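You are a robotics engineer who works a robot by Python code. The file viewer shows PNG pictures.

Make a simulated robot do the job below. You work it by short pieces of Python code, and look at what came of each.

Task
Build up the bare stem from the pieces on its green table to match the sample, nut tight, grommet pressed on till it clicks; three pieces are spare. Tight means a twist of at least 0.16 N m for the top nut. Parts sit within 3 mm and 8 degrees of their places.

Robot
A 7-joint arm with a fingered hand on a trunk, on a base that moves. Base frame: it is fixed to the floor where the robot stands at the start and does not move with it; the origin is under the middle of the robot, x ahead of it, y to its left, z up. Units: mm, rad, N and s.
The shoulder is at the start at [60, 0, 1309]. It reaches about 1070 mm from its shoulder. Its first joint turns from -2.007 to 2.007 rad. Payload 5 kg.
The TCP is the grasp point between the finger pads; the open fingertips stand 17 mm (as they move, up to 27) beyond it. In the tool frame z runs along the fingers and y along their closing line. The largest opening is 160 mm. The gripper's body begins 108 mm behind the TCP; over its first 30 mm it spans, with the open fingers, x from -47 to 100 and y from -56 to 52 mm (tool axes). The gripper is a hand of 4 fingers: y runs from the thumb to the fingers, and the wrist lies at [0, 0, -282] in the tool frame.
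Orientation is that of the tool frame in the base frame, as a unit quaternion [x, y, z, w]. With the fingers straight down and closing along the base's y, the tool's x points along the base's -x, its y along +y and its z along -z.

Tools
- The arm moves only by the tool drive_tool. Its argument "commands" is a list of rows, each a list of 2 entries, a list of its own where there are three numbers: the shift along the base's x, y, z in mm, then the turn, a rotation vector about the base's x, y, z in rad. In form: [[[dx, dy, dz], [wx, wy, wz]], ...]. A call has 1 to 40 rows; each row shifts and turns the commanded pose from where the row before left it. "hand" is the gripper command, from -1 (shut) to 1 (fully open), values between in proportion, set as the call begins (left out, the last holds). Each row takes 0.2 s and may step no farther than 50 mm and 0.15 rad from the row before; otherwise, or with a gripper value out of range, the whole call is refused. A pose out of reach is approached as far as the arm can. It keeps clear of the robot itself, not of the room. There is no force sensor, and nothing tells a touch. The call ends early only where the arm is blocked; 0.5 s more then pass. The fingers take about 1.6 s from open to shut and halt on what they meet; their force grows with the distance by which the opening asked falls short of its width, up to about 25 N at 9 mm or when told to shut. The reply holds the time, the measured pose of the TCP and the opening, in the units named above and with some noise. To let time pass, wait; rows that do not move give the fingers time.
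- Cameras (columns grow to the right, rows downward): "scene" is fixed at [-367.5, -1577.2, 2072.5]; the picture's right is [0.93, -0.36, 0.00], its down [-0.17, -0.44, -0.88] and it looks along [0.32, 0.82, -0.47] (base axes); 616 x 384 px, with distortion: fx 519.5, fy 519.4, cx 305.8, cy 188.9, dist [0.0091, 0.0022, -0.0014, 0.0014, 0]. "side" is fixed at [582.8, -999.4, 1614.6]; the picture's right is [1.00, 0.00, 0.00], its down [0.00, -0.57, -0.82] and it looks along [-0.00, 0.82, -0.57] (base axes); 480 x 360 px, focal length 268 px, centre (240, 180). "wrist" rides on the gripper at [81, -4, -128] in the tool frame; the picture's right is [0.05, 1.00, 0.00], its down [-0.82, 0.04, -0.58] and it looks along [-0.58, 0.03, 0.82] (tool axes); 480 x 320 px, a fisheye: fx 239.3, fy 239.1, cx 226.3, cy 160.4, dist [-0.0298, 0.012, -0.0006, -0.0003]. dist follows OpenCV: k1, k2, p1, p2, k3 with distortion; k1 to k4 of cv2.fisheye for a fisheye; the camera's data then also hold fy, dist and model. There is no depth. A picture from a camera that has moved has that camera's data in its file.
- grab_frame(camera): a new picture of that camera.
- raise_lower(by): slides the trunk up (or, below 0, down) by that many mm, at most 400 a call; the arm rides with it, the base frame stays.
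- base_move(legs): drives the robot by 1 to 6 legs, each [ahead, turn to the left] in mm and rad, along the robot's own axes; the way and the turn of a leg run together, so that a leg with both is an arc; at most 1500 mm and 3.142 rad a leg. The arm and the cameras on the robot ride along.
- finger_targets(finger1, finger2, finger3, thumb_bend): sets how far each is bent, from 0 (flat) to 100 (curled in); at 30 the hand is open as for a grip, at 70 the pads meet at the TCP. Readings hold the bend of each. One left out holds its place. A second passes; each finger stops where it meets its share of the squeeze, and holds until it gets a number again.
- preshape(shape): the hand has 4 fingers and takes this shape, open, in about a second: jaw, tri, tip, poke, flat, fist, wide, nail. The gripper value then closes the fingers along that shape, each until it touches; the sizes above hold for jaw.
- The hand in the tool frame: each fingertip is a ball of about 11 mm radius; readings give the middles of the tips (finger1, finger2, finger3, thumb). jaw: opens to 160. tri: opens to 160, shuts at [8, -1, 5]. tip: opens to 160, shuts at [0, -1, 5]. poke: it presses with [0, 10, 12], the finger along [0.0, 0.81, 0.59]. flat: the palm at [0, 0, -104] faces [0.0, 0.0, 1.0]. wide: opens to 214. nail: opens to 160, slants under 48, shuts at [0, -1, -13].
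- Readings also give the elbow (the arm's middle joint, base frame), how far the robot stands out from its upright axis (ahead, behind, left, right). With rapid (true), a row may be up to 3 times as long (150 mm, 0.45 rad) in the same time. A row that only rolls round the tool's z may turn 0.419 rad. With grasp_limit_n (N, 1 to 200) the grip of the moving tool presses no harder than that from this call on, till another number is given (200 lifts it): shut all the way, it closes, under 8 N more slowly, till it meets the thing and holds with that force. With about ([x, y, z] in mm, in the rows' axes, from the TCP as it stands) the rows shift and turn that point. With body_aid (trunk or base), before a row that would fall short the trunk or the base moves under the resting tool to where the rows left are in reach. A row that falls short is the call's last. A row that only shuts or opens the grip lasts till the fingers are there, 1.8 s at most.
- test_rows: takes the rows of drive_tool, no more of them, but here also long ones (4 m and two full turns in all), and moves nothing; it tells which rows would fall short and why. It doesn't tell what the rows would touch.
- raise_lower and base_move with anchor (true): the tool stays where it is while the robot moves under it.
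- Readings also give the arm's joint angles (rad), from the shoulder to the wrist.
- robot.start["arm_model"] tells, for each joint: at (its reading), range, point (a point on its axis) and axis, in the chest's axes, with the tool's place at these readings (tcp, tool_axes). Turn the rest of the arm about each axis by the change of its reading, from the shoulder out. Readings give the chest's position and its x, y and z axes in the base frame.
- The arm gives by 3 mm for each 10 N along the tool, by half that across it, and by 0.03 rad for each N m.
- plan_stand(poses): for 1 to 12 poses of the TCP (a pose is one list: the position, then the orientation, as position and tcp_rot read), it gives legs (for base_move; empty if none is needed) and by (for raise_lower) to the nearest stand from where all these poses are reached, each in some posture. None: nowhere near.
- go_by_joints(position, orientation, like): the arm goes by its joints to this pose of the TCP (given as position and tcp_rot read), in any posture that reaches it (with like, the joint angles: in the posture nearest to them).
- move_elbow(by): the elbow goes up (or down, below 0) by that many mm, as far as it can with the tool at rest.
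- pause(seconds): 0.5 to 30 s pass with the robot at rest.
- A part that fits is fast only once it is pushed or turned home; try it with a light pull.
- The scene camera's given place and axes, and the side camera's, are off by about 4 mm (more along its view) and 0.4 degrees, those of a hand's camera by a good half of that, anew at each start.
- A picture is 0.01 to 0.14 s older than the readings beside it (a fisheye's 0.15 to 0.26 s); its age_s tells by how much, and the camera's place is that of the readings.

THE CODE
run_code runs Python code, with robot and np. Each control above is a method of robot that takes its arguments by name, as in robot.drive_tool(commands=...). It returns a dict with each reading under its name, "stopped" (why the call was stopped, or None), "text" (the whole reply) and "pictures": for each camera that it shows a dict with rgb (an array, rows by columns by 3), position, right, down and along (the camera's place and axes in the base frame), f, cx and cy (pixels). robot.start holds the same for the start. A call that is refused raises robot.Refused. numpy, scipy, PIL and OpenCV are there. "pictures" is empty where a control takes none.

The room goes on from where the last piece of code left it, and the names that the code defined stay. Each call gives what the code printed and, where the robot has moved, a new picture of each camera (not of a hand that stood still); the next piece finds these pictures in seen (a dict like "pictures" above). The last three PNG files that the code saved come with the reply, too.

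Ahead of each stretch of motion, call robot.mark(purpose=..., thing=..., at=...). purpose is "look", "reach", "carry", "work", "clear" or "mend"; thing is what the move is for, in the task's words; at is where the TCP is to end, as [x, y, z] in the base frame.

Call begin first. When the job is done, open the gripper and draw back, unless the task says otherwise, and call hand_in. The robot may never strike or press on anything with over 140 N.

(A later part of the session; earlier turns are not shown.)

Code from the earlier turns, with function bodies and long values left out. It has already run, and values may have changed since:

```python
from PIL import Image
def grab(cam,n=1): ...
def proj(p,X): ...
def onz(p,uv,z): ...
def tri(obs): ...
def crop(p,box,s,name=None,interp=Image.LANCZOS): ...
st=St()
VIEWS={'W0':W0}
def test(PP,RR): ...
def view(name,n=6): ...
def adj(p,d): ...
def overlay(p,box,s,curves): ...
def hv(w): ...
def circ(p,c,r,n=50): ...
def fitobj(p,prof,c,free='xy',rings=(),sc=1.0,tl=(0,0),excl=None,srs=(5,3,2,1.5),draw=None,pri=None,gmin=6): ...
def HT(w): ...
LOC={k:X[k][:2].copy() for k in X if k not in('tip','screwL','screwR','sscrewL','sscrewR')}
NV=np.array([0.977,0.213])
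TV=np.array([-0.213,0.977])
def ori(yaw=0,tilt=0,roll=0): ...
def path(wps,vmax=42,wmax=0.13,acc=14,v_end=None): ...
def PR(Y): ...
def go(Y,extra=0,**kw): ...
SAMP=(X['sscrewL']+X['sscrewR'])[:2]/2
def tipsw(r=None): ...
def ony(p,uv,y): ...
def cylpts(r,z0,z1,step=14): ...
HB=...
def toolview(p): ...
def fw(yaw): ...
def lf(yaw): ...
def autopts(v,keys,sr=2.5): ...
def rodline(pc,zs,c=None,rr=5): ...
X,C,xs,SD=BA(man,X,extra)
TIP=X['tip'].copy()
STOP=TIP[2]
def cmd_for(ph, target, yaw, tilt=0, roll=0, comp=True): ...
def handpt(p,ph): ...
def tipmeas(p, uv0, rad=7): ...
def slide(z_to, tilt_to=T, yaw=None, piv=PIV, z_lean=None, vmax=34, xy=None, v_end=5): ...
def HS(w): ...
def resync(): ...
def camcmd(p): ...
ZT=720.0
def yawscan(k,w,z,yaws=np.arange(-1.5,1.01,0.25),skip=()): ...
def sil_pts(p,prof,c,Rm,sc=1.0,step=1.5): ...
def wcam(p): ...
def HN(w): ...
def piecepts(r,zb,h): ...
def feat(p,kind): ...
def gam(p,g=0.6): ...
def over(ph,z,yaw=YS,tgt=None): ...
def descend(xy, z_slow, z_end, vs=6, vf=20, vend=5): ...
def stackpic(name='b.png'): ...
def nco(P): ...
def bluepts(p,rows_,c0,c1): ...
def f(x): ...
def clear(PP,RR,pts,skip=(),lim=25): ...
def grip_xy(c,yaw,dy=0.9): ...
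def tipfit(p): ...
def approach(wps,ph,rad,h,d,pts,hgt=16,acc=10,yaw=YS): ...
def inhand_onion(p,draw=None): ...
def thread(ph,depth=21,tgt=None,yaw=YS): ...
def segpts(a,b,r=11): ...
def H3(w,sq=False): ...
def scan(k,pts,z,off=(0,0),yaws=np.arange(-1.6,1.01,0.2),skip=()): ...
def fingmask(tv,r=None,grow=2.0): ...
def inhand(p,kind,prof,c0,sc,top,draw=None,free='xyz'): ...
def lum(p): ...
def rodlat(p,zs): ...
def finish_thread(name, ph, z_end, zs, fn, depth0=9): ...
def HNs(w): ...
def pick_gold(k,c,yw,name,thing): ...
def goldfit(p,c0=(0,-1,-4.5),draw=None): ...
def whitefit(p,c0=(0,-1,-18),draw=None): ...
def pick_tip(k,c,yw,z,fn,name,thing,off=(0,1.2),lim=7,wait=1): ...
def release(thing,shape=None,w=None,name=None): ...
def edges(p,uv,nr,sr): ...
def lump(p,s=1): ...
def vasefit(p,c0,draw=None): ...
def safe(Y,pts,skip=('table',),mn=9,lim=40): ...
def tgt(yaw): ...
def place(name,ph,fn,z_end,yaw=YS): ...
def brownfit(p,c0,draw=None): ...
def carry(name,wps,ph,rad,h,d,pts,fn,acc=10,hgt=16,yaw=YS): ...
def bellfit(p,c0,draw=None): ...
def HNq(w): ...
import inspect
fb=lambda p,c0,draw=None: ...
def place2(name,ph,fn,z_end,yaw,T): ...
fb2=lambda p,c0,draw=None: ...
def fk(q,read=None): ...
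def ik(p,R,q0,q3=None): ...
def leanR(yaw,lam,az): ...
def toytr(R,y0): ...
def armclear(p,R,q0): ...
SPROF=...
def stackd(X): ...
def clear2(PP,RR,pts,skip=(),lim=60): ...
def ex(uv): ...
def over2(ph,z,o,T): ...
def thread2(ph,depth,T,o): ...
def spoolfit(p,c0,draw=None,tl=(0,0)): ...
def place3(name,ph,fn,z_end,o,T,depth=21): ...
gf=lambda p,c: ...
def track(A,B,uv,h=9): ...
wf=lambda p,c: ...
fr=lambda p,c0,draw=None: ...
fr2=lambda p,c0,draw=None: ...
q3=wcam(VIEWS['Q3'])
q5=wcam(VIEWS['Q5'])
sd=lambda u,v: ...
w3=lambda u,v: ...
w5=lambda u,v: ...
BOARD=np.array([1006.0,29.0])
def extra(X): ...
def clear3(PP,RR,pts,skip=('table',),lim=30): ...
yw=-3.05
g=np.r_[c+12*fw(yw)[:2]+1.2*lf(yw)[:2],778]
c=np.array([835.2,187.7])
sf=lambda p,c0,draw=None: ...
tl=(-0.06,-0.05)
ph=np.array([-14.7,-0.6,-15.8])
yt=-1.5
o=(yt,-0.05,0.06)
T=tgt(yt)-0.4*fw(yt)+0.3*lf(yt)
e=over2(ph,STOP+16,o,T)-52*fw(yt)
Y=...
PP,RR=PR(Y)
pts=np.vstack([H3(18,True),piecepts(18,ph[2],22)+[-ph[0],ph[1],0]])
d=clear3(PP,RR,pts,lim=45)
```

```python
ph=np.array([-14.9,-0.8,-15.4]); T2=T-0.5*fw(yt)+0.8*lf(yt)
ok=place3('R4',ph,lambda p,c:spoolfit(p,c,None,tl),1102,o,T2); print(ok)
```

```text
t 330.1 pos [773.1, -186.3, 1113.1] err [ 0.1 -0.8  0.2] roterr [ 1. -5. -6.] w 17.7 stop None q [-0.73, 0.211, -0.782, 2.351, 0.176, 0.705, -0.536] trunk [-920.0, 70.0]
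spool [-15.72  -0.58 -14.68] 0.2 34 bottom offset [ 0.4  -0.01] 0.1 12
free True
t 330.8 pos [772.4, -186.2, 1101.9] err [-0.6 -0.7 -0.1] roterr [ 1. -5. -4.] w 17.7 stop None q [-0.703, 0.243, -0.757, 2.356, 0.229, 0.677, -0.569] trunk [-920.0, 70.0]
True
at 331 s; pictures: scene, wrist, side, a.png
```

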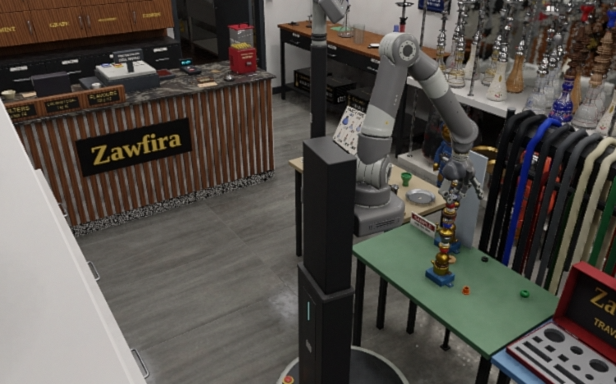

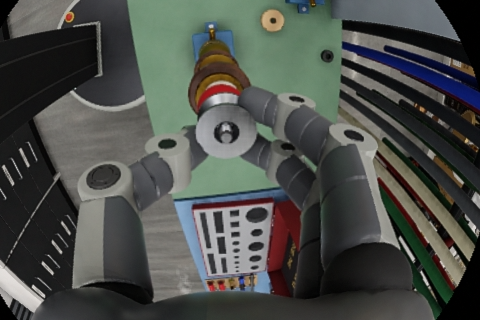

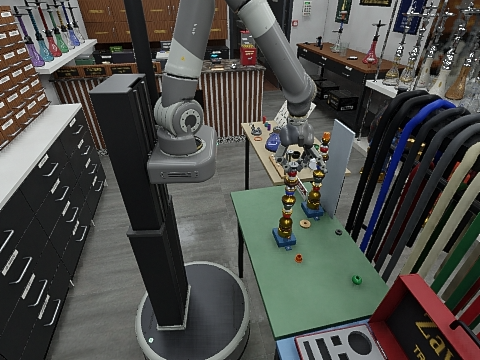

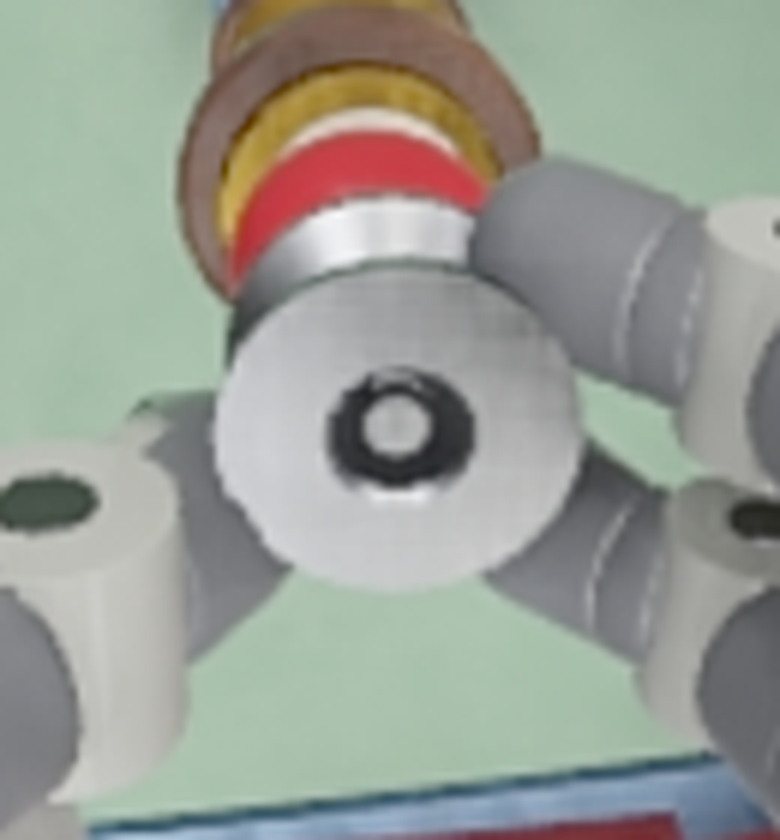

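```python
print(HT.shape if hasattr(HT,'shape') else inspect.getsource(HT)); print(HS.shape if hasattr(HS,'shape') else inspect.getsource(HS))
N0=np.array([960,145.5,740.])
cand=[]
for k,v in VIEWS.items():
    try:
        pc=wcam(v); uv=proj(pc,N0)[0]; dist=np.linalg.norm(np.array(pc['position'])-N0)
        if 10<uv[0]<470 and 10<uv[1]<290 and (N0-np.array(pc['position']))@np.array(pc['along'])>0: cand.append((round(dist),k,uv.round()))
    except Exception as e: pass
cand.sort(key=lambda x:x[0]); print(cand[:30])
im=Image.new('RGB',(1280,960)); 
for i,(dd,k,uv) in enumerate(cand[:48]):
    u,v=int(uv[0]),int(uv[1]); im.paste(crop(gam(VIEWS[k]),(u-16,v-16,u+16,v+16),5),((i%8)*160,(i//8)*160))
im.save('a.png'); print([c[1] for c in cand[:48]])
```

```text
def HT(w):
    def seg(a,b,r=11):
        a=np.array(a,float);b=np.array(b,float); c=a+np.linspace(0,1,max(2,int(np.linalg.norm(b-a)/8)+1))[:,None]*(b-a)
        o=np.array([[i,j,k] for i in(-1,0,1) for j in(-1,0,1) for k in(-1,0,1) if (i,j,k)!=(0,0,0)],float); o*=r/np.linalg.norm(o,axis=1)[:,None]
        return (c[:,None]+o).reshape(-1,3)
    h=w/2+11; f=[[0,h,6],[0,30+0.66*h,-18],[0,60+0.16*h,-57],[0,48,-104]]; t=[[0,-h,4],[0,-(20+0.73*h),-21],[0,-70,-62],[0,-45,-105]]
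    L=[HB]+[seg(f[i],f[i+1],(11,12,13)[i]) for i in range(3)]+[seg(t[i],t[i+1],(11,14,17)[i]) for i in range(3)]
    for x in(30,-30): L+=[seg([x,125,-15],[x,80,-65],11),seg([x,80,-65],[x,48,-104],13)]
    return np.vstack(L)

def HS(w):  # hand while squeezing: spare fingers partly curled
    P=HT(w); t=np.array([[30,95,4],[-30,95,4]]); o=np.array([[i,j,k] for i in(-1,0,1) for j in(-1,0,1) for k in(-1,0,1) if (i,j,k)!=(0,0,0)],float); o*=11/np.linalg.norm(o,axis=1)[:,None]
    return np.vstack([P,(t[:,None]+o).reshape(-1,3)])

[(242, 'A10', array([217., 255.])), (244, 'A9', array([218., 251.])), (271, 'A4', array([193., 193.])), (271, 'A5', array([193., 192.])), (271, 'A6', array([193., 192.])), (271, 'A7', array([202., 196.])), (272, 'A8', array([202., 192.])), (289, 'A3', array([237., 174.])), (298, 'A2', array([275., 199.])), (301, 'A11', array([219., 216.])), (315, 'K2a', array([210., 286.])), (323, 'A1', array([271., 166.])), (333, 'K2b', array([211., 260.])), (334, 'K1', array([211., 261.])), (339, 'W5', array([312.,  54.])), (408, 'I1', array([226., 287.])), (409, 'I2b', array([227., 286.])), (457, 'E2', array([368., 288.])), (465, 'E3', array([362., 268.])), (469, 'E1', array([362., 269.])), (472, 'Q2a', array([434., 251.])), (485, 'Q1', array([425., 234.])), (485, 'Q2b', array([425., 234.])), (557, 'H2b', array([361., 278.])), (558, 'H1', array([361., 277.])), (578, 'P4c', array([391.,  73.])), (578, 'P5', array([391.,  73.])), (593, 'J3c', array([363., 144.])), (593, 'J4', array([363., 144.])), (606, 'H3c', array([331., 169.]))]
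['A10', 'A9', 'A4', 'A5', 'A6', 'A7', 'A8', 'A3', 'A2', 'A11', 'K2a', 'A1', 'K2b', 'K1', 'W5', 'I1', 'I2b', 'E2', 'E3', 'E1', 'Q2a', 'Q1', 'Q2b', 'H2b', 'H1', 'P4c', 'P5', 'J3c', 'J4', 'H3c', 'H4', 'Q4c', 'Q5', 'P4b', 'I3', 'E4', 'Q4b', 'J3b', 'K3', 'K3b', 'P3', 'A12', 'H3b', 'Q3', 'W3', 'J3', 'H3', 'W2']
at 331 s; pictures: a.png
```

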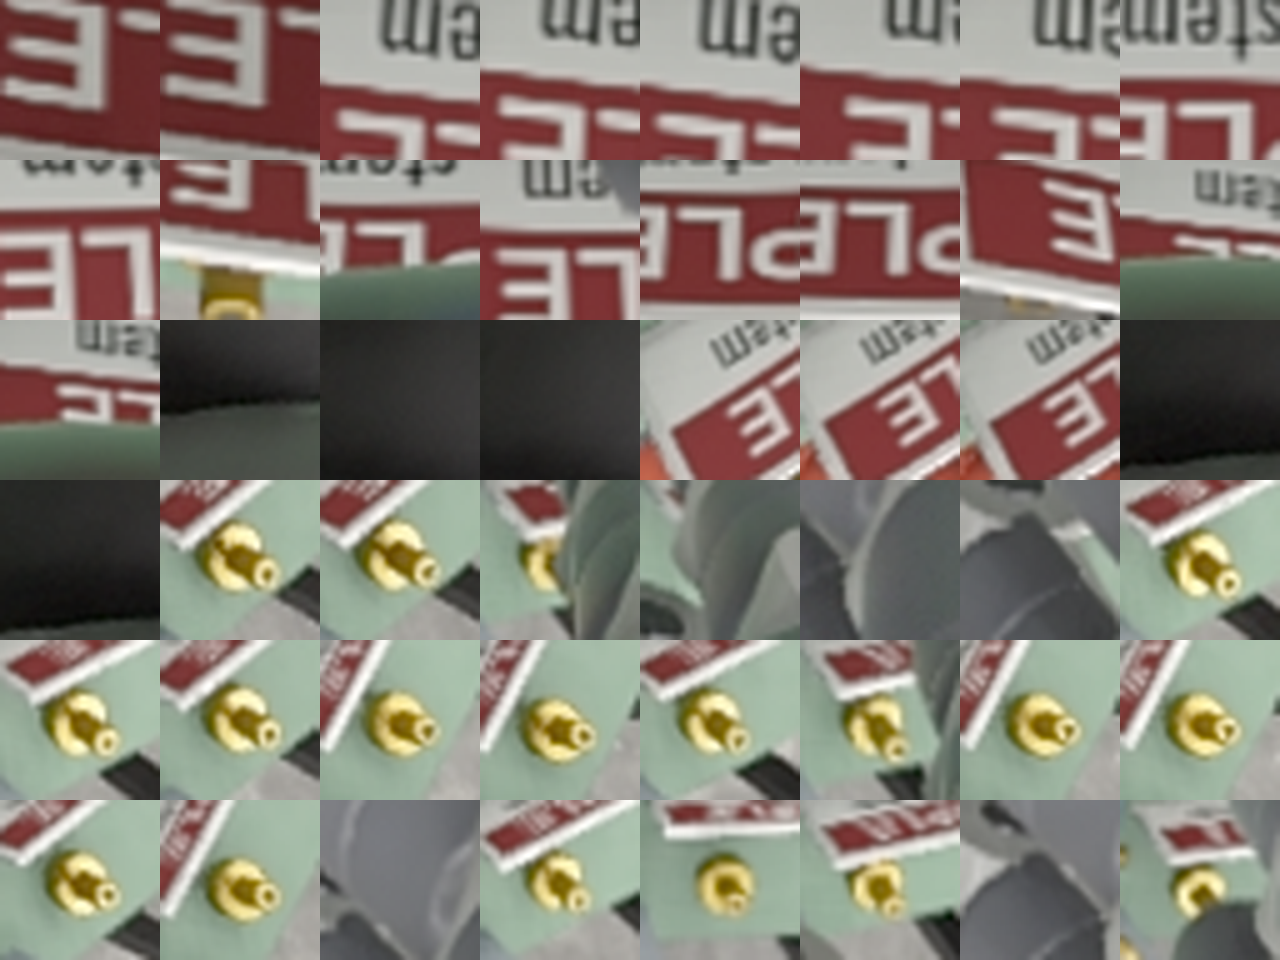

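```python
r1=wcam(VIEWS['R1']); k1=wcam(VIEWS['K1'])
rb=lambda u,v:(u/2.8-0.5,v/2.8-0.5); kc=lambda u,v:(150+u/4-0.5,100+v/4-0.5)
A_=tri([(q5,w5(470,372)),(q3,w3(458,438)),(r1,rb(348,102)),(k1,kc(636,688))]); B_=tri([(q5,w5(168,535)),(q3,w3(166,590)),(r1,rb(1153,100)),(k1,kc(60,703))]); print(A_,B_)
print(A_[0][:2]@NV,B_[0][:2]@NV,A_[0][:2]@TV,B_[0][:2]@TV, 'nut',LOC['nut']@NV,LOC['nut']@TV,'board',BOARD@NV,BOARD@TV)
# board's left edge in several views
ims=[]
zz=np.linspace(720,1170,40)
for k in ('A1','A2','A11','W5','K1','Q5'):
    pc=wcam(VIEWS[k]); L=[(proj(pc,np.c_[np.tile(BOARD+77*TV+s*NV,(40,1)),zz]),col) for s,col in ((-4,(255,0,0)),(4,(0,255,255)))]
    ims.append(Image.fromarray(overlay(gam(VIEWS[k]),(0,0,480,320),1,L)))
im=Image.new('RGB',(1440,640))
for i,a in enumerate(ims): im.paste(a,((i%3)*480,(i//3)*320))
im.save('a.png')
```

```text
(array([883.66, 244.42, 787.58]), [array([0.56, 1.13]), array([0.22, 1.23]), array([0.66, 6.54]), array([ 0.54, -2.82])]) (array([918.58,  89.45, 789.56]), [array([-0.02,  0.98]), array([0.67, 1.39]), array([-2.25,  6.01]), array([ 0.32, -1.74])])
915.3987653800157 916.5029128790796 50.58302428290442 -108.26534637874182 nut 968.9114999999999 -62.326499999999996 board 989.039 -185.945
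at 331 s; pictures: a.png
```

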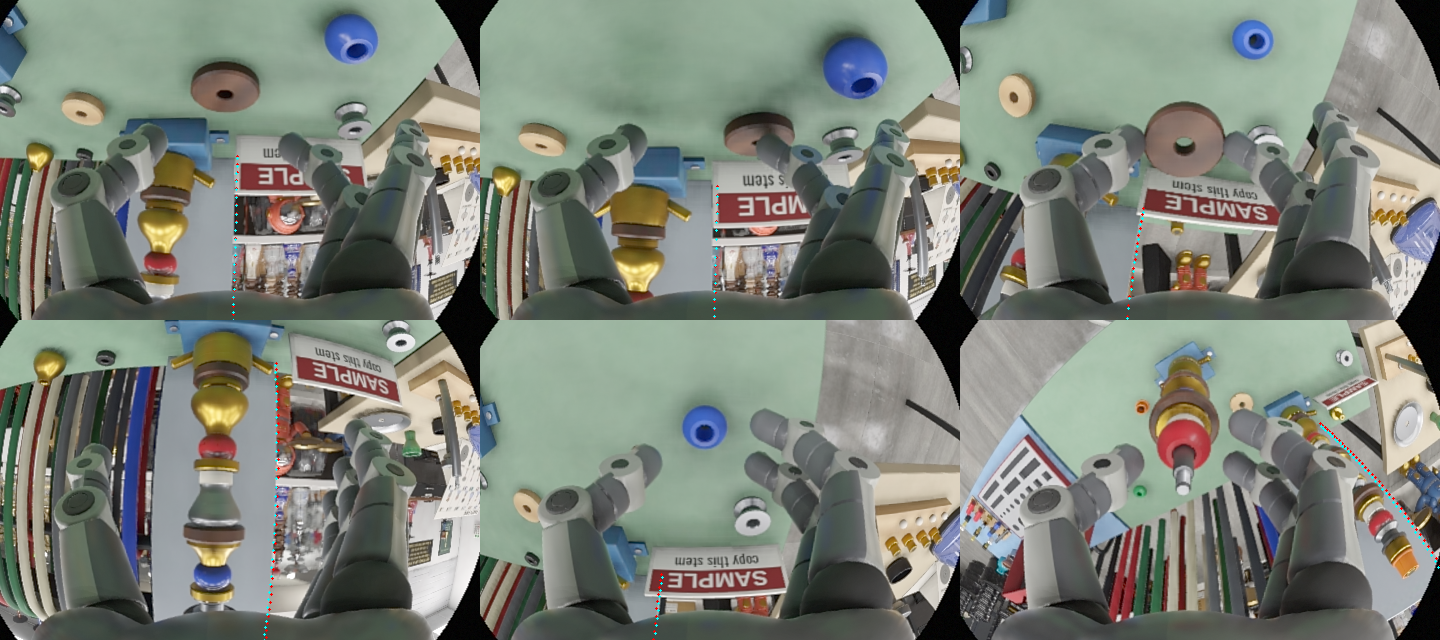

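```python
SIGN=915*NV-29*TV; SIGN=np.linalg.solve(np.array([NV,TV]),[915,-29.]); LOC['nut']=np.array([961.,146.])
def gpose(c,o,z=732.6,loc=(0,-1,5)):
    return np.r_[c,z]-ori(*o).apply(loc)
res=[]
for yaw in np.arange(-0.9,0.71,0.1):
    row=[]
    for tilt in (0.1,0.2,0.25,0.3,0.35,0.45):
        o=(yaw,tilt,-0.03); g=gpose(LOC['nut'],o); R=ori(*o)
        d=clear3([g,g+[0,0,20],g+[0,0,45]],[R]*3,HT(44),skip=('table','nut'),lim=60); m=min(d,key=d.get); row.append(f"{d[m]}{m[:5]}")
    print(round(yaw,1),row)
```

```text
-0.9 ['0sign', '0sign', '0sign', '0sign', '0sign', '0sign']
-0.8 ['0sign', '0sign', '0sign', '0sign', '0sign', '0sign']
-0.7 ['0sign', '0sign', '0sign', '0sign', '0sign', '0sign']
-0.6 ['0sign', '0sign', '0sign', '0sign', '0sign', '0sign']
-0.5 ['0sign', '0sign', '0sign', '0sign', '0sign', '0sign']
-0.4 ['0sign', '0sign', '0sign', '0sign', '0sign', '0sign']
-0.3 ['1sbase', '0sbase', '0sign', '0sign', '0sign', '0sign']
-0.2 ['1sbase', '1sbase', '0sbase', '0sbase', '0sbase', '0sbase']
-0.1 ['5board', '1sbase', '0sbase', '0sbase', '0sbase', '0sbase']
-0.0 ['5board', '8sbase', '5sbase', '3sbase', '0sbase', '0sbase']
0.1 ['2board', '3sign', '0sign', '0sign', '0sign', '0sbase']
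0.2 ['2board', '0sign', '0sign', '0sign', '0sign', '0sbase']
0.3 ['0board', '0sign', '0sign', '0sign', '0sign', '0sign']
0.4 ['0board', '0board', '0sign', '0sign', '0sign', '0sign']
0.5 ['0board', '0board', '0board', '0board', '0board', '0sign']
0.6 ['0board', '0board', '0board', '0board', '0board', '0board']
0.7 ['0board', '0board', '0board', '0samp', '0samp', '0samp']
at 331 s; pictures: none, as the robot has not moved
```

```python
D1=grab('side',10); S1=grab('scene',10)
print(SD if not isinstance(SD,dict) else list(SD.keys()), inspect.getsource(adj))
Xh=st.R.apply(HB)+st.p
def off_for(P):  # shift that puts the known rod tip at its pixel
    return proj(P,TIP)[0]
print(off_for(D1),off_for(S1))
a=Image.fromarray(overlay(gam(D1,0.8),(265,85,335,185),9,[(proj(D1,Xh),(255,0,0)),(proj(D1,np.array(st.R.apply(st.r['fingertips'])+st.p)),(0,255,255))])); 
b=Image.fromarray(overlay(gam(S1,0.8),(425,115,495,215),9,[(proj(S1,Xh),(255,0,0)),(proj(S1,np.array(st.R.apply(st.r['fingertips'])+st.p)),(0,255,255))]))
im=Image.new('RGB',(1260,900)); im.paste(a,(0,0)); im.paste(b,(630,0)); im.save('a.png')
im=Image.new('RGB',(1260,900)); im.paste(crop(gam(D1,0.8),(265,85,335,185),9),(0,0)); im.paste(crop(gam(S1,0.8),(425,115,495,215),9),(630,0)); im.save('b.png')
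a2=wcam(VIEWS['A2']); a1=wcam(VIEWS['A1'])
print('port tip',tri([(r1,rb(1198,110)),(q5,w5(92,555)),(a2,(690-480,215)),(a1,(211,183))]))
```

```text
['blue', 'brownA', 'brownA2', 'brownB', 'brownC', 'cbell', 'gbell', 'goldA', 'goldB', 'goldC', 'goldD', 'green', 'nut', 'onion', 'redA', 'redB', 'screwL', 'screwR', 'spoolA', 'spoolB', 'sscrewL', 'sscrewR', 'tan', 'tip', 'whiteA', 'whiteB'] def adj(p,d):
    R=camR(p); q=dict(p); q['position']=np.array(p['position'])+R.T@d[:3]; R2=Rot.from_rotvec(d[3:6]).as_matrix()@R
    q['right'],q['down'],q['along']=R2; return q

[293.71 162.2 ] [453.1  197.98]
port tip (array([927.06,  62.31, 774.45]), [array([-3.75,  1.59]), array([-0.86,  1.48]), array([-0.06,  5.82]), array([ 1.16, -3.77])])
at 331 s; pictures: a.png, b.png
```

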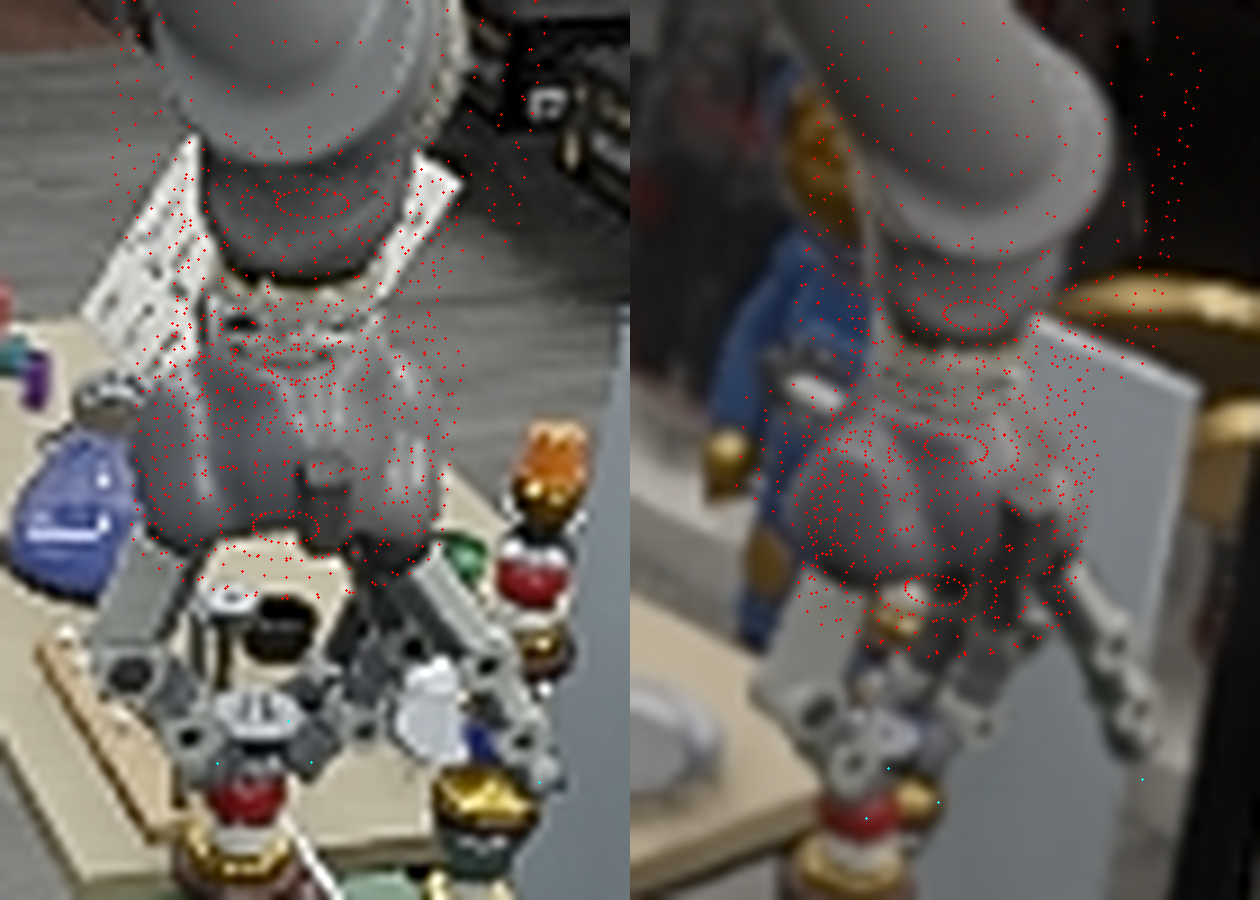

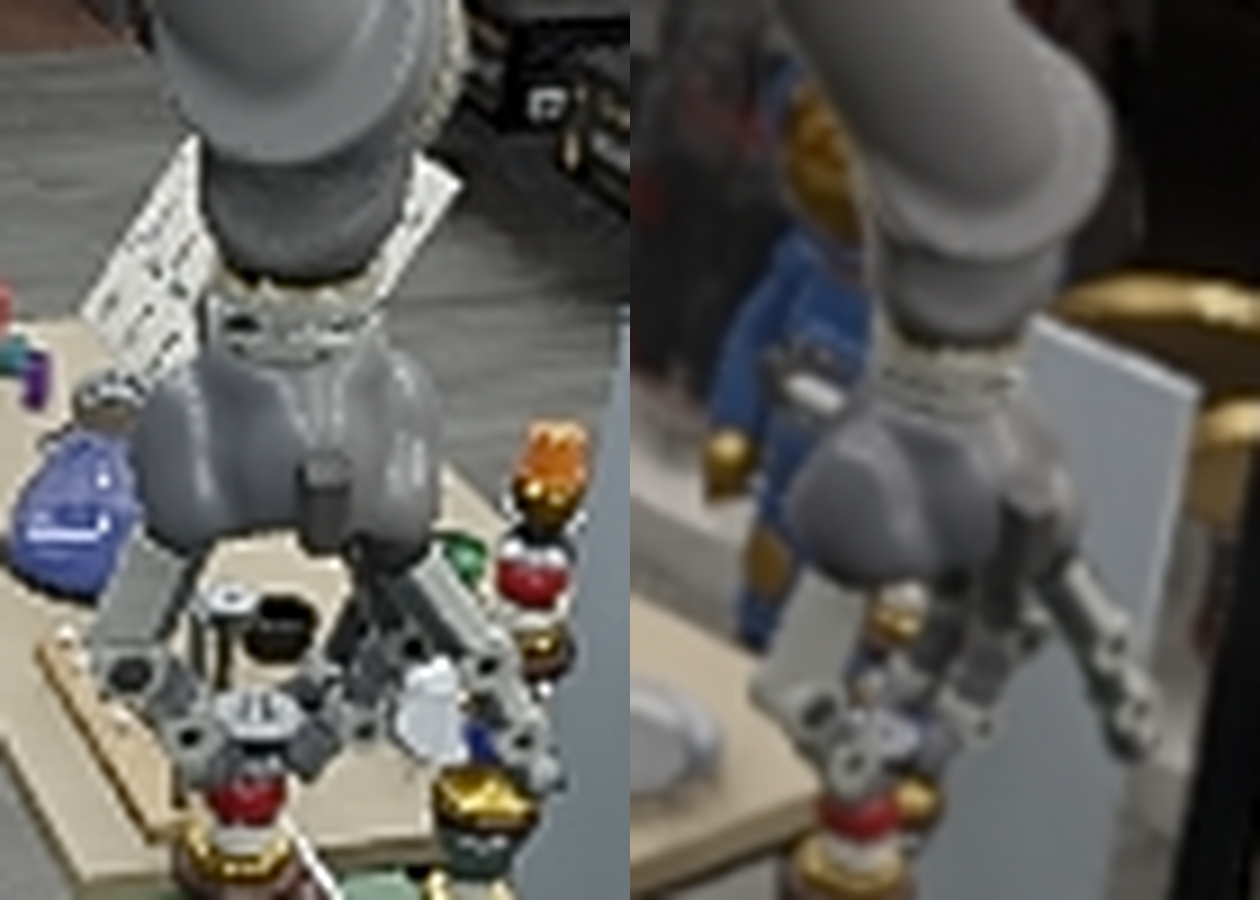

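```python
def hand2(w,shape='tip',sq=False):
    h=w/2+11; L=[HB]
    def fing(x,h):
        f=[[x,h,6],[x,30+0.66*h,-18],[x,60+0.16*h,-52],[x,45,-104]]; return [segpts(f[i],f[i+1],(11,12,12)[i]) for i in range(3)]
    def spare(x): return [segpts([x,125,-15],[x,80,-62],11),segpts([x,80,-62],[x,45,-104],12)]+([segpts([x,98,3],[x,80,-50],11)] if sq else [])
    L+=fing(0,h); L+=spare(30) if shape=='tip' else fing(30,h); L+=fing(-30,h) if shape=='jaw' else spare(-30)
    t=[[0,-h-1,3.5],[0,-(14+0.75*h),-14],[0,-(44+0.27*h),-43],[0,-33,-102]]; L+=[segpts(t[i],t[i+1],(11.5,14,16)[i]) for i in range(3)]
    return np.vstack(L)
def nutclear(X):
    n=X[:,:2]@NV; t=X[:,:2]@TV
    def box(n0,n1,t0,t1,zt): return np.sqrt(np.maximum(np.maximum(n0-n,n-n1),0)**2+np.maximum(np.maximum(t0-t,t-t1),0)**2+np.maximum(X[:,2]-zt,0)**2).min()
    def cyl(c,r,zt): return np.hypot(np.maximum(np.linalg.norm(X[:,:2]-c,axis=1)-r,0),np.maximum(X[:,2]-zt,0)).min()
    return dict(board=box(985,994,-263,-109,1173),sign=box(911,919,-110,52,793),port=box(908,926,-186,-128,785),sbase=box(880,953,-232,-139,752),samp=cyl(SAMP,29,1152),rod1=cyl([836,321],9,888),rod2=cyl([866,378],22,868),block=box(850,946,112,450,748))
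for nm,z,w,shape in (('body',732.8,42,'tip'),('spigot',750,26,'tip'),('spigot',750,26,'tri')):
    H=hand2(w,shape); out=[]
    for yaw in np.arange(-0.5,0.61,0.1):
        for tilt in np.arange(0,0.41,0.05):
            for roll in (0,-0.04,-0.08) if nm=='body' else (0,-0.05,-0.1,-0.15,-0.2):
                o=(yaw,tilt,roll); g=gpose(LOC['nut'],o,z); X=ori(*o).apply(H)+g; d=nutclear(X); m=min(d,key=d.get); out.append((round(d[m],1),m,np.round(o,2).tolist(),round(X[:,2].min())))
    out.sort(key=lambda x:-x[0]); print(nm,shape)
    for a in out[:6]: print('  ',a)
    for rl in (0,-0.04,-0.05,-0.1):
        for a in [a for a in out if a[2][2]==rl][:1]: print('   best at roll',a)
```

```text
body tip
   (np.float64(14.2), 'sign', [-0.1, 0.15, -0.08], 718)
   (np.float64(13.1), 'board', [-0.0, 0.15, -0.08], 718)
   (np.float64(13.0), 'sign', [-0.0, 0.2, -0.04], 720)
   (np.float64(12.4), 'board', [-0.2, 0.1, -0.08], 718)
   (np.float64(12.1), 'sign', [-0.0, 0.2, -0.08], 718)
   (np.float64(11.9), 'board', [-0.1, 0.15, -0.04], 720)
   best at roll (np.float64(11.4), 'board', [-0.0, 0.2, 0.0], 721)
   best at roll (np.float64(13.0), 'sign', [-0.0, 0.2, -0.04], 720)
spigot tip
   (np.float64(20.2), 'sign', [-0.1, 0.15, -0.2], 729)
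   (np.float64(19.7), 'sign', [-0.2, 0.1, -0.2], 731)
   (np.float64(18.4), 'sign', [-0.1, 0.15, -0.15], 735)
   (np.float64(17.8), 'sign', [-0.2, 0.15, -0.2], 729)
   (np.float64(17.7), 'board', [-0.1, 0.1, -0.2], 731)
   (np.float64(17.7), 'sign', [-0.1, 0.2, -0.2], 728)
   best at roll (np.float64(13.7), 'sign', [-0.0, 0.25, 0.0], 738)
   best at roll (np.float64(16.0), 'board', [-0.0, 0.2, -0.05], 737)
   best at roll (np.float64(17.2), 'sign', [-0.0, 0.2, -0.1], 736)
spigot tri
   (np.float64(19.7), 'sign', [-0.2, 0.1, -0.2], 730)
   (np.float64(19.7), 'sign', [-0.1, 0.15, -0.2], 729)
   (np.float64(18.4), 'sign', [-0.1, 0.15, -0.15], 730)
   (np.float64(17.8), 'sign', [-0.2, 0.15, -0.2], 729)
   (np.float64(17.7), 'board', [-0.1, 0.1, -0.2], 730)
   (np.float64(17.7), 'sign', [-0.1, 0.2, -0.2], 728)
   best at roll (np.float64(11.7), 'sign', [-0.1, 0.2, 0.0], 732)
   best at roll (np.float64(14.1), 'sign', [-0.0, 0.2, -0.05], 731)
   best at roll (np.float64(16.3), 'board', [-0.1, 0.15, -0.1], 731)
at 331 s; pictures: none, as the robot has not moved
```

```python
release('chrome spool',shape='tip',name='R5'); st.stack=1106; SPROF[-1:]=[(1084,1106,18),(1106,1119,5)]
on=(-0.02,0.21,-0.01); gN=gpose(LOC['nut'],on,732.8); hN=gN+np.r_[10*TV-3*NV,62]
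Y=path([(st.p-60*fw(yt)+[-8,0,6],-1.42,0,0.02),([765,0,1075],-0.95,0.04,0),([835,150,1000],-0.3,0.14,0),([925,168,880],-0.06,0.2,0),(hN,*on)],vmax=44,acc=12,wmax=0.14)
PP,RR=PR(Y); q=np.array(st.r['joint angles'])
for i in range(len(PP)):
    w=max(42,160-22*max(i-1,0)); H=hand2(w); X=RR[i].apply(H)+PP[i]; d={k:round(v) for k,v in nutclear(X).items() if v<45}; d['stack']=round(stackd(X).min()); a,q=armclear(PP[i],RR[i],q)
    print(Y[i].round(1),d,a)
print(armclear(gN,ori(*on),q)); test(PP,RR)
```

```text
t 331.7 pos [772.6, -186.3, 1102.3] err [-0.4 -0.8  0.3] roterr [ 1. -5. -6.] w 159.9 stop None q [-0.703, 0.241, -0.757, 2.358, 0.227, 0.675, -0.569] trunk [-920.0, 70.0]
[ 773.  -185.5 1102.    -1.5   -0.     0.1] {'stack': 49} {'arm_rod': 217, 'arm_samp': 293, 'arm_board': 321}
[ 771.1 -178.8 1103.3   -1.5   -0.     0.1] {'stack': 50} {'arm_rod': 218, 'arm_samp': 289, 'arm_board': 318}
[ 766.2 -161.4 1106.    -1.5   -0.     0. ] {'stack': 47} {'arm_rod': 220, 'arm_samp': 280, 'arm_board': 313}
[ 761.  -132.4 1107.9   -1.4   -0.     0. ] {'stack': 47} {'arm_rod': 225, 'arm_samp': 266, 'arm_board': 304}
[ 761.1  -92.4 1104.5   -1.3    0.     0. ] {'samp': 37, 'stack': 63} {'arm_rod': 230, 'arm_samp': 246, 'arm_board': 292}
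[ 762.1  -57.1 1095.1   -1.2    0.     0. ] {'samp': 30, 'stack': 79} {'arm_rod': 234, 'arm_samp': 229, 'arm_board': 279}
[ 763.5  -25.8 1084.3   -1.1    0.     0. ] {'samp': 10, 'stack': 101} {'arm_rod': 239, 'arm_samp': 214, 'arm_board': 266}
[ 765.6    6.5 1072.8   -0.9    0.     0. ] {'samp': 30, 'stack': 123} {'arm_rod': 249, 'arm_samp': 204, 'arm_board': 253}
[ 772.4   41.  1061.2   -0.8    0.1    0. ] {'stack': 147} {'arm_rod': 264, 'arm_samp': 196, 'arm_board': 238}
[ 784.    75.4 1049.    -0.7    0.1    0. ] {'stack': 172} {'arm_rod': 282, 'arm_samp': 190, 'arm_board': 222}
[ 799.4  108.2 1035.    -0.5    0.1    0. ] {'stack': 196} {'arm_rod': 300, 'arm_samp': 186, 'arm_board': 207}
[ 819.   137.1 1016.9   -0.4    0.1    0. ] {'stack': 220} {'arm_rod': 314, 'arm_samp': 179, 'arm_board': 191}
[844.6 153.6 988.9  -0.3   0.1   0. ] {'stack': 237} {'arm_rod': 315, 'arm_samp': 160, 'arm_board': 166}
[871.9 161.  956.9  -0.2   0.2   0. ] {'stack': 252} {'arm_rod': 310, 'arm_samp': 136, 'arm_board': 136}
[898.  165.7 923.4  -0.1   0.2   0. ] {'stack': 264} {'arm_rod': 306, 'arm_samp': 114, 'arm_board': 110}
[921.1 167.9 887.5  -0.1   0.2   0. ] {'stack': 271} {'arm_rod': 300, 'arm_samp': 98, 'arm_board': 90}
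[938.  166.  851.   -0.    0.2  -0. ] {'board': 42, 'stack': 266} {'arm_rod': 293, 'arm_samp': 90, 'arm_board': 76}
[948.  161.4 823.5  -0.    0.2  -0. ] {'board': 32, 'sign': 33, 'stack': 263} {'arm_rod': 286, 'arm_samp': 83, 'arm_board': 66}
[953.1 157.7 806.3  -0.    0.2  -0. ] {'board': 26, 'sign': 29, 'stack': 261} {'arm_rod': 281, 'arm_samp': 78, 'arm_board': 60}
[954.9 156.2 799.7  -0.    0.2  -0. ] {'board': 23, 'sign': 29, 'port': 45, 'stack': 260} {'arm_rod': 279, 'arm_samp': 77, 'arm_board': 58}
({'arm_rod': 266, 'arm_samp': 67, 'arm_board': 49}, array([-1.02,  1.6 , -0.76,  1.17,  1.  ,  0.71, -1.69]))
19 rows: every row is in reach
at 332 s; pictures: scene, wrist, side, b.png
```

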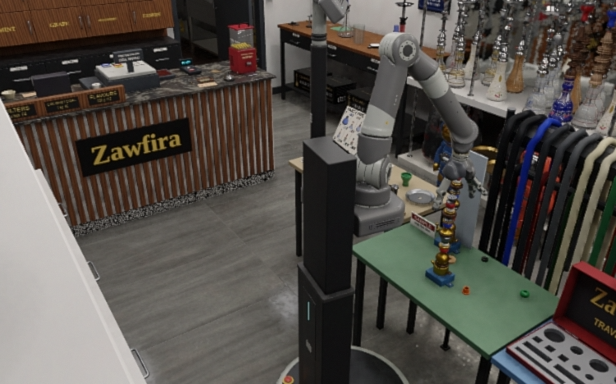

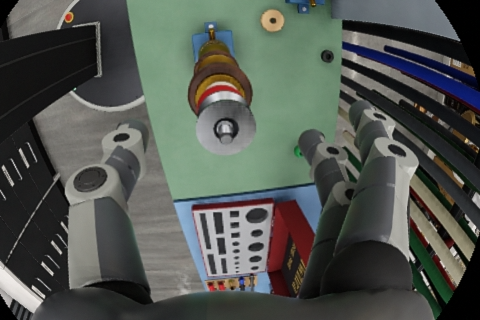

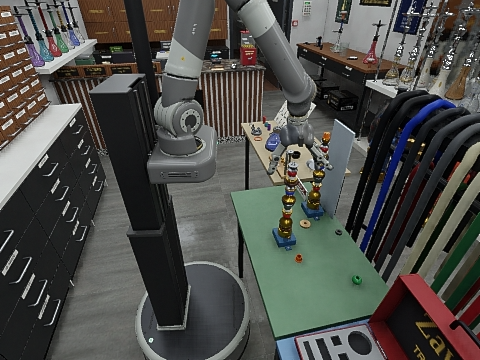

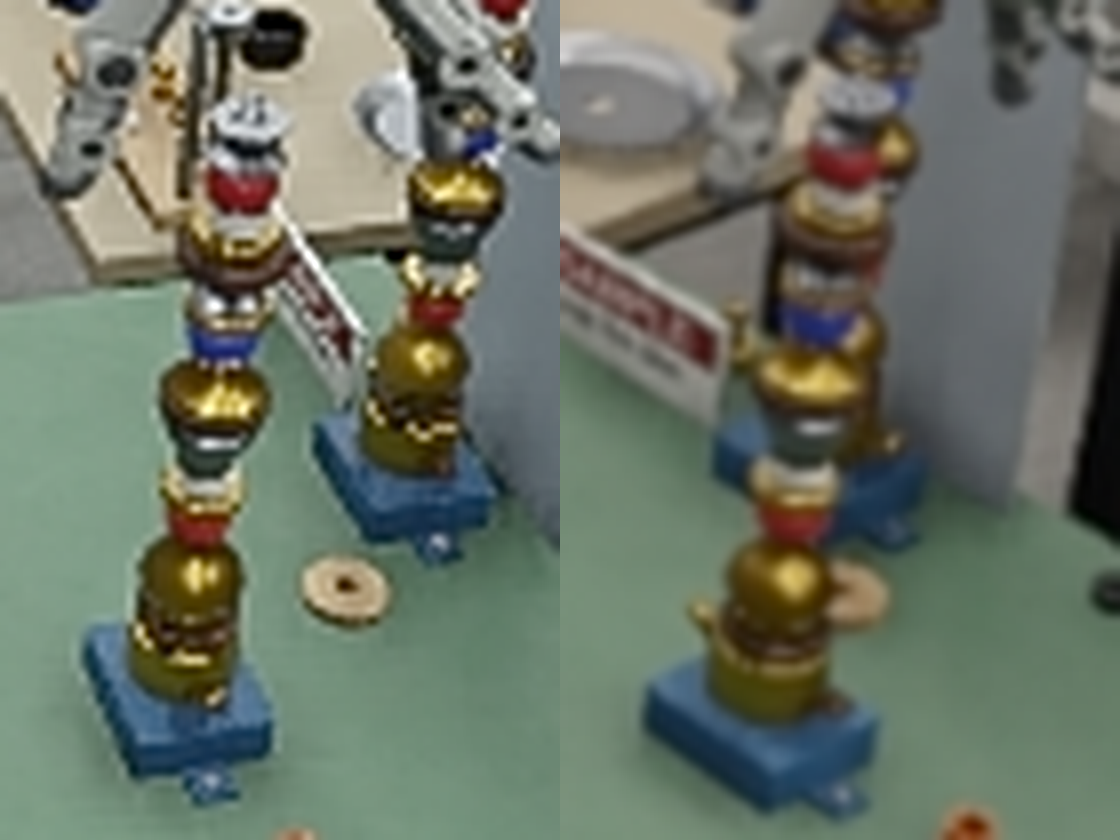

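```python
for q3_ in (-0.8,-0.4,0,0.2):
    q_=np.array([-0.8,1.5,q3_,1.17,0.5,0.7,-1.6]); print(q3_,armclear(gN,ori(*on),q_))
Y=path([(st.p-55*fw(yt)+[-18,0,6],-1.40,0,0.02),([738,0,1075],-0.88,0.04,0),([825,145,1000],-0.3,0.14,0),([925,168,880],-0.06,0.2,0),(hN,*on)],vmax=44,acc=12,wmax=0.14)
PP,RR=PR(Y); mn=[]
for i in range(len(PP)):
    w=max(42,160-22*max(i-1,0)); X=RR[i].apply(hand2(w))+PP[i]; d=nutclear(X); d['stack']=stackd(X).min(); m=min(d,key=d.get); mn.append((round(d[m]),m))
print(mn)
if min(mn)[0]>=18 and test(PP,RR):
    robot.mark(purpose="reach",thing="top nut",at=gN.round().tolist())
    r=go(Y,extra=2,hand=hv(42)); p=view('S1',10); print(r['fingertips'])
    crop(gam(p),(150,50,310,190),6,'a.png')
    D1=grab('side',10); S1=grab('scene',10)
    im=Image.new('RGB',(1260,900)); im.paste(crop(gam(D1,0.8),(285,120,355,220),9),(0,0)); im.paste(crop(gam(S1,0.8),(405,150,475,250),9),(630,0)); im.save('b.png')
```

```text
-0.8 ({'arm_rod': 267, 'arm_samp': 67, 'arm_board': 49}, array([-1.04,  1.62, -0.8 ,  1.17,  1.05,  0.74, -1.72]))
-0.4 ({'arm_rod': 249, 'arm_samp': 67, 'arm_board': 49}, array([-0.82,  1.47, -0.4 ,  1.17,  0.45,  0.5 , -1.35]))
0 ({'arm_rod': 216, 'arm_samp': 57, 'arm_board': 49}, array([-0.58,  1.42, -0.  ,  1.17, -0.46,  0.47, -0.74]))
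0.2 ({'arm_rod': 194, 'arm_samp': 42, 'arm_board': 49}, array([-0.46,  1.44,  0.2 ,  1.17, -0.89,  0.54, -0.52]))
[(49, 'stack'), (51, 'stack'), (43, 'stack'), (39, 'stack'), (51, 'samp'), (46, 'samp'), (36, 'samp'), (55, 'samp'), (89, 'samp'), (114, 'samp'), (112, 'samp'), (109, 'samp'), (100, 'samp'), (74, 'rod1'), (51, 'rod1'), (47, 'rod1'), (42, 'board'), (32, 'board'), (26, 'board'), (23, 'board')]
19 rows: every row is in reach
t 336.1 pos [953.8, 155.4, 800.3] err [-1.1 -0.8  0.6] roterr [ 6.  4. -3.] w 43.4 stop None q [-0.709, 1.285, -0.178, 1.295, -0.045, 0.482, -1.023] trunk [-920.0, 70.0]
[[29.9, 125.4, -15.2], [0.8, 30.4, 5.9], [-30.5, 125.5, -15.3], [-0.8, -33.2, 4.2]]
at 336 s; pictures: scene, wrist, side, a.png, b.png
```

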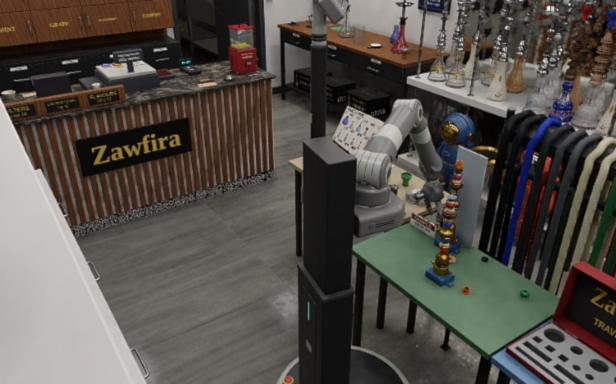

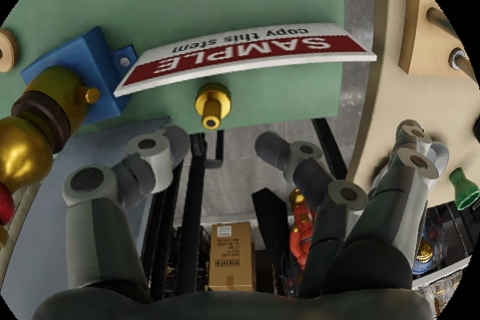

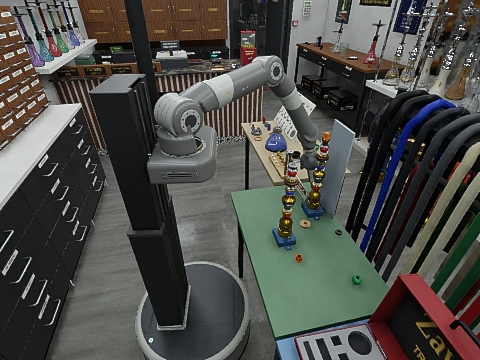

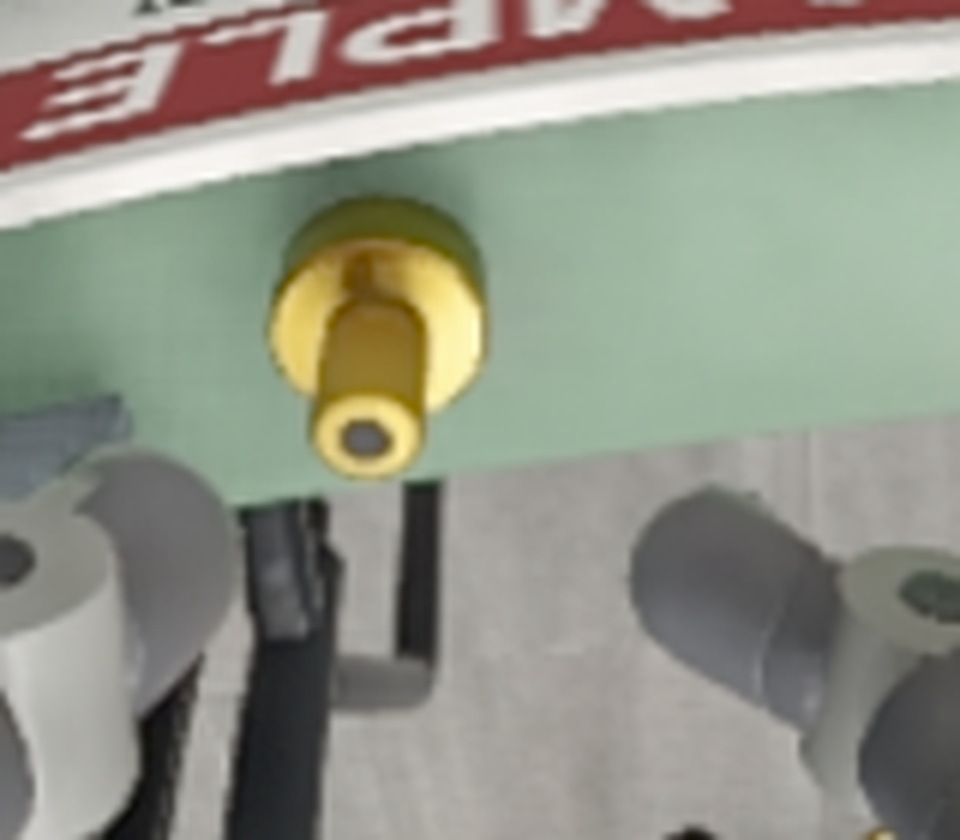

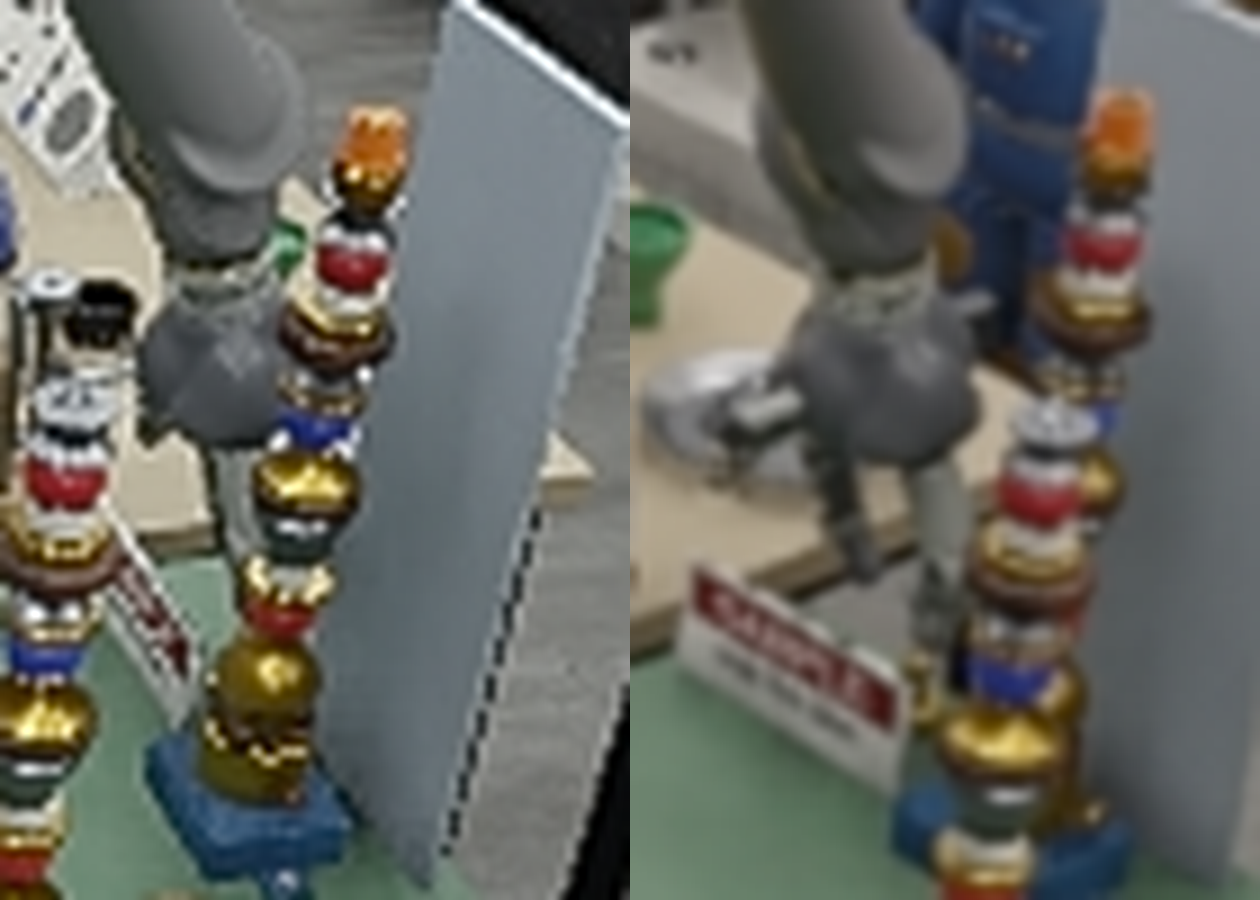

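```python
pc=wcam(p); sc_=lambda u,v:(150+u/6-0.5,50+v/6-0.5)
c0=onz(pc,np.array(sc_(378,328)),738)[0]; print(c0, onz(pc,np.array(sc_(366,437)),760)[0])
def ringfit(pc,c,r,z,part='all',free='xys',draw=None,excl=None):
    x,e,n=fitobj(pc,None,np.r_[c[:2],ZT],free,[(r,z,part)],srs=(3,2,1.5),draw=draw,excl=excl); return x[:2].round(2),round(x[5]*r,2),e,n
exs=lambda uv:(abs(uv[:,0]-211.5)<10.5)&(uv[:,1]>108)
for z in (14,16,18): print('body top',z,ringfit(pc,onz(pc,np.array(sc_(378,328)),720+z)[0],15,z,excl=exs))
for z in (36,38,40,42): print('spigot top',z,ringfit(pc,onz(pc,np.array(sc_(366,437)),720+z)[0],6.7,z))
print('bottom near edge',onz(pc,np.array(sc_(383,196)),720))
print('board corner',onz(pc,np.array(sc_(120,397)),720)[0][:2]@np.array([NV,TV]).T,onz(pc,np.array(sc_(131,437)),720)[0][:2]@np.array([NV,TV]).T)
for uv in ((114,94),(376,57)): print('sign top',onz(pc,np.array(uv,float),791)[0][:2]@np.array([NV,TV]).T)
for uv in ((152,44),(335,24)): print('sign foot',onz(pc,np.array(uv,float),720)[0][:2]@np.array([NV,TV]).T)
crop(gam(p),(60,0,400,160),4,'a.png')
```

```text
[962.39 144.96 738.  ] [964.97 144.79 760.  ]
body top 14 (array([965.77, 144.64]), np.float64(15.63), 0.33, 32)
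body top 16 (array([964.37, 144.74]), np.float64(15.43), 0.33, 32)
body top 18 (array([963.02, 144.9 ]), np.float64(15.28), 0.32, 32)
spigot top 36 (array([968.11, 144.61]), np.float64(6.71), 0.09, 40)
spigot top 38 (array([966.51, 144.77]), np.float64(6.62), 0.08, 40)
spigot top 40 (array([964.91, 144.93]), np.float64(6.53), 0.09, 40)
spigot top 42 (array([963.31, 145.08]), np.float64(6.45), 0.09, 40)
bottom near edge [[950.51 144.5  720.  ]]
board corner [ 988.1  -112.82] [ 996.73 -113.79]
sign top [ 915.47 -110.51]
sign top [913.58  47.2 ]
sign foot [ 910.98 -103.73]
sign foot [914.9   48.28]
at 336 s; pictures: a.png
```

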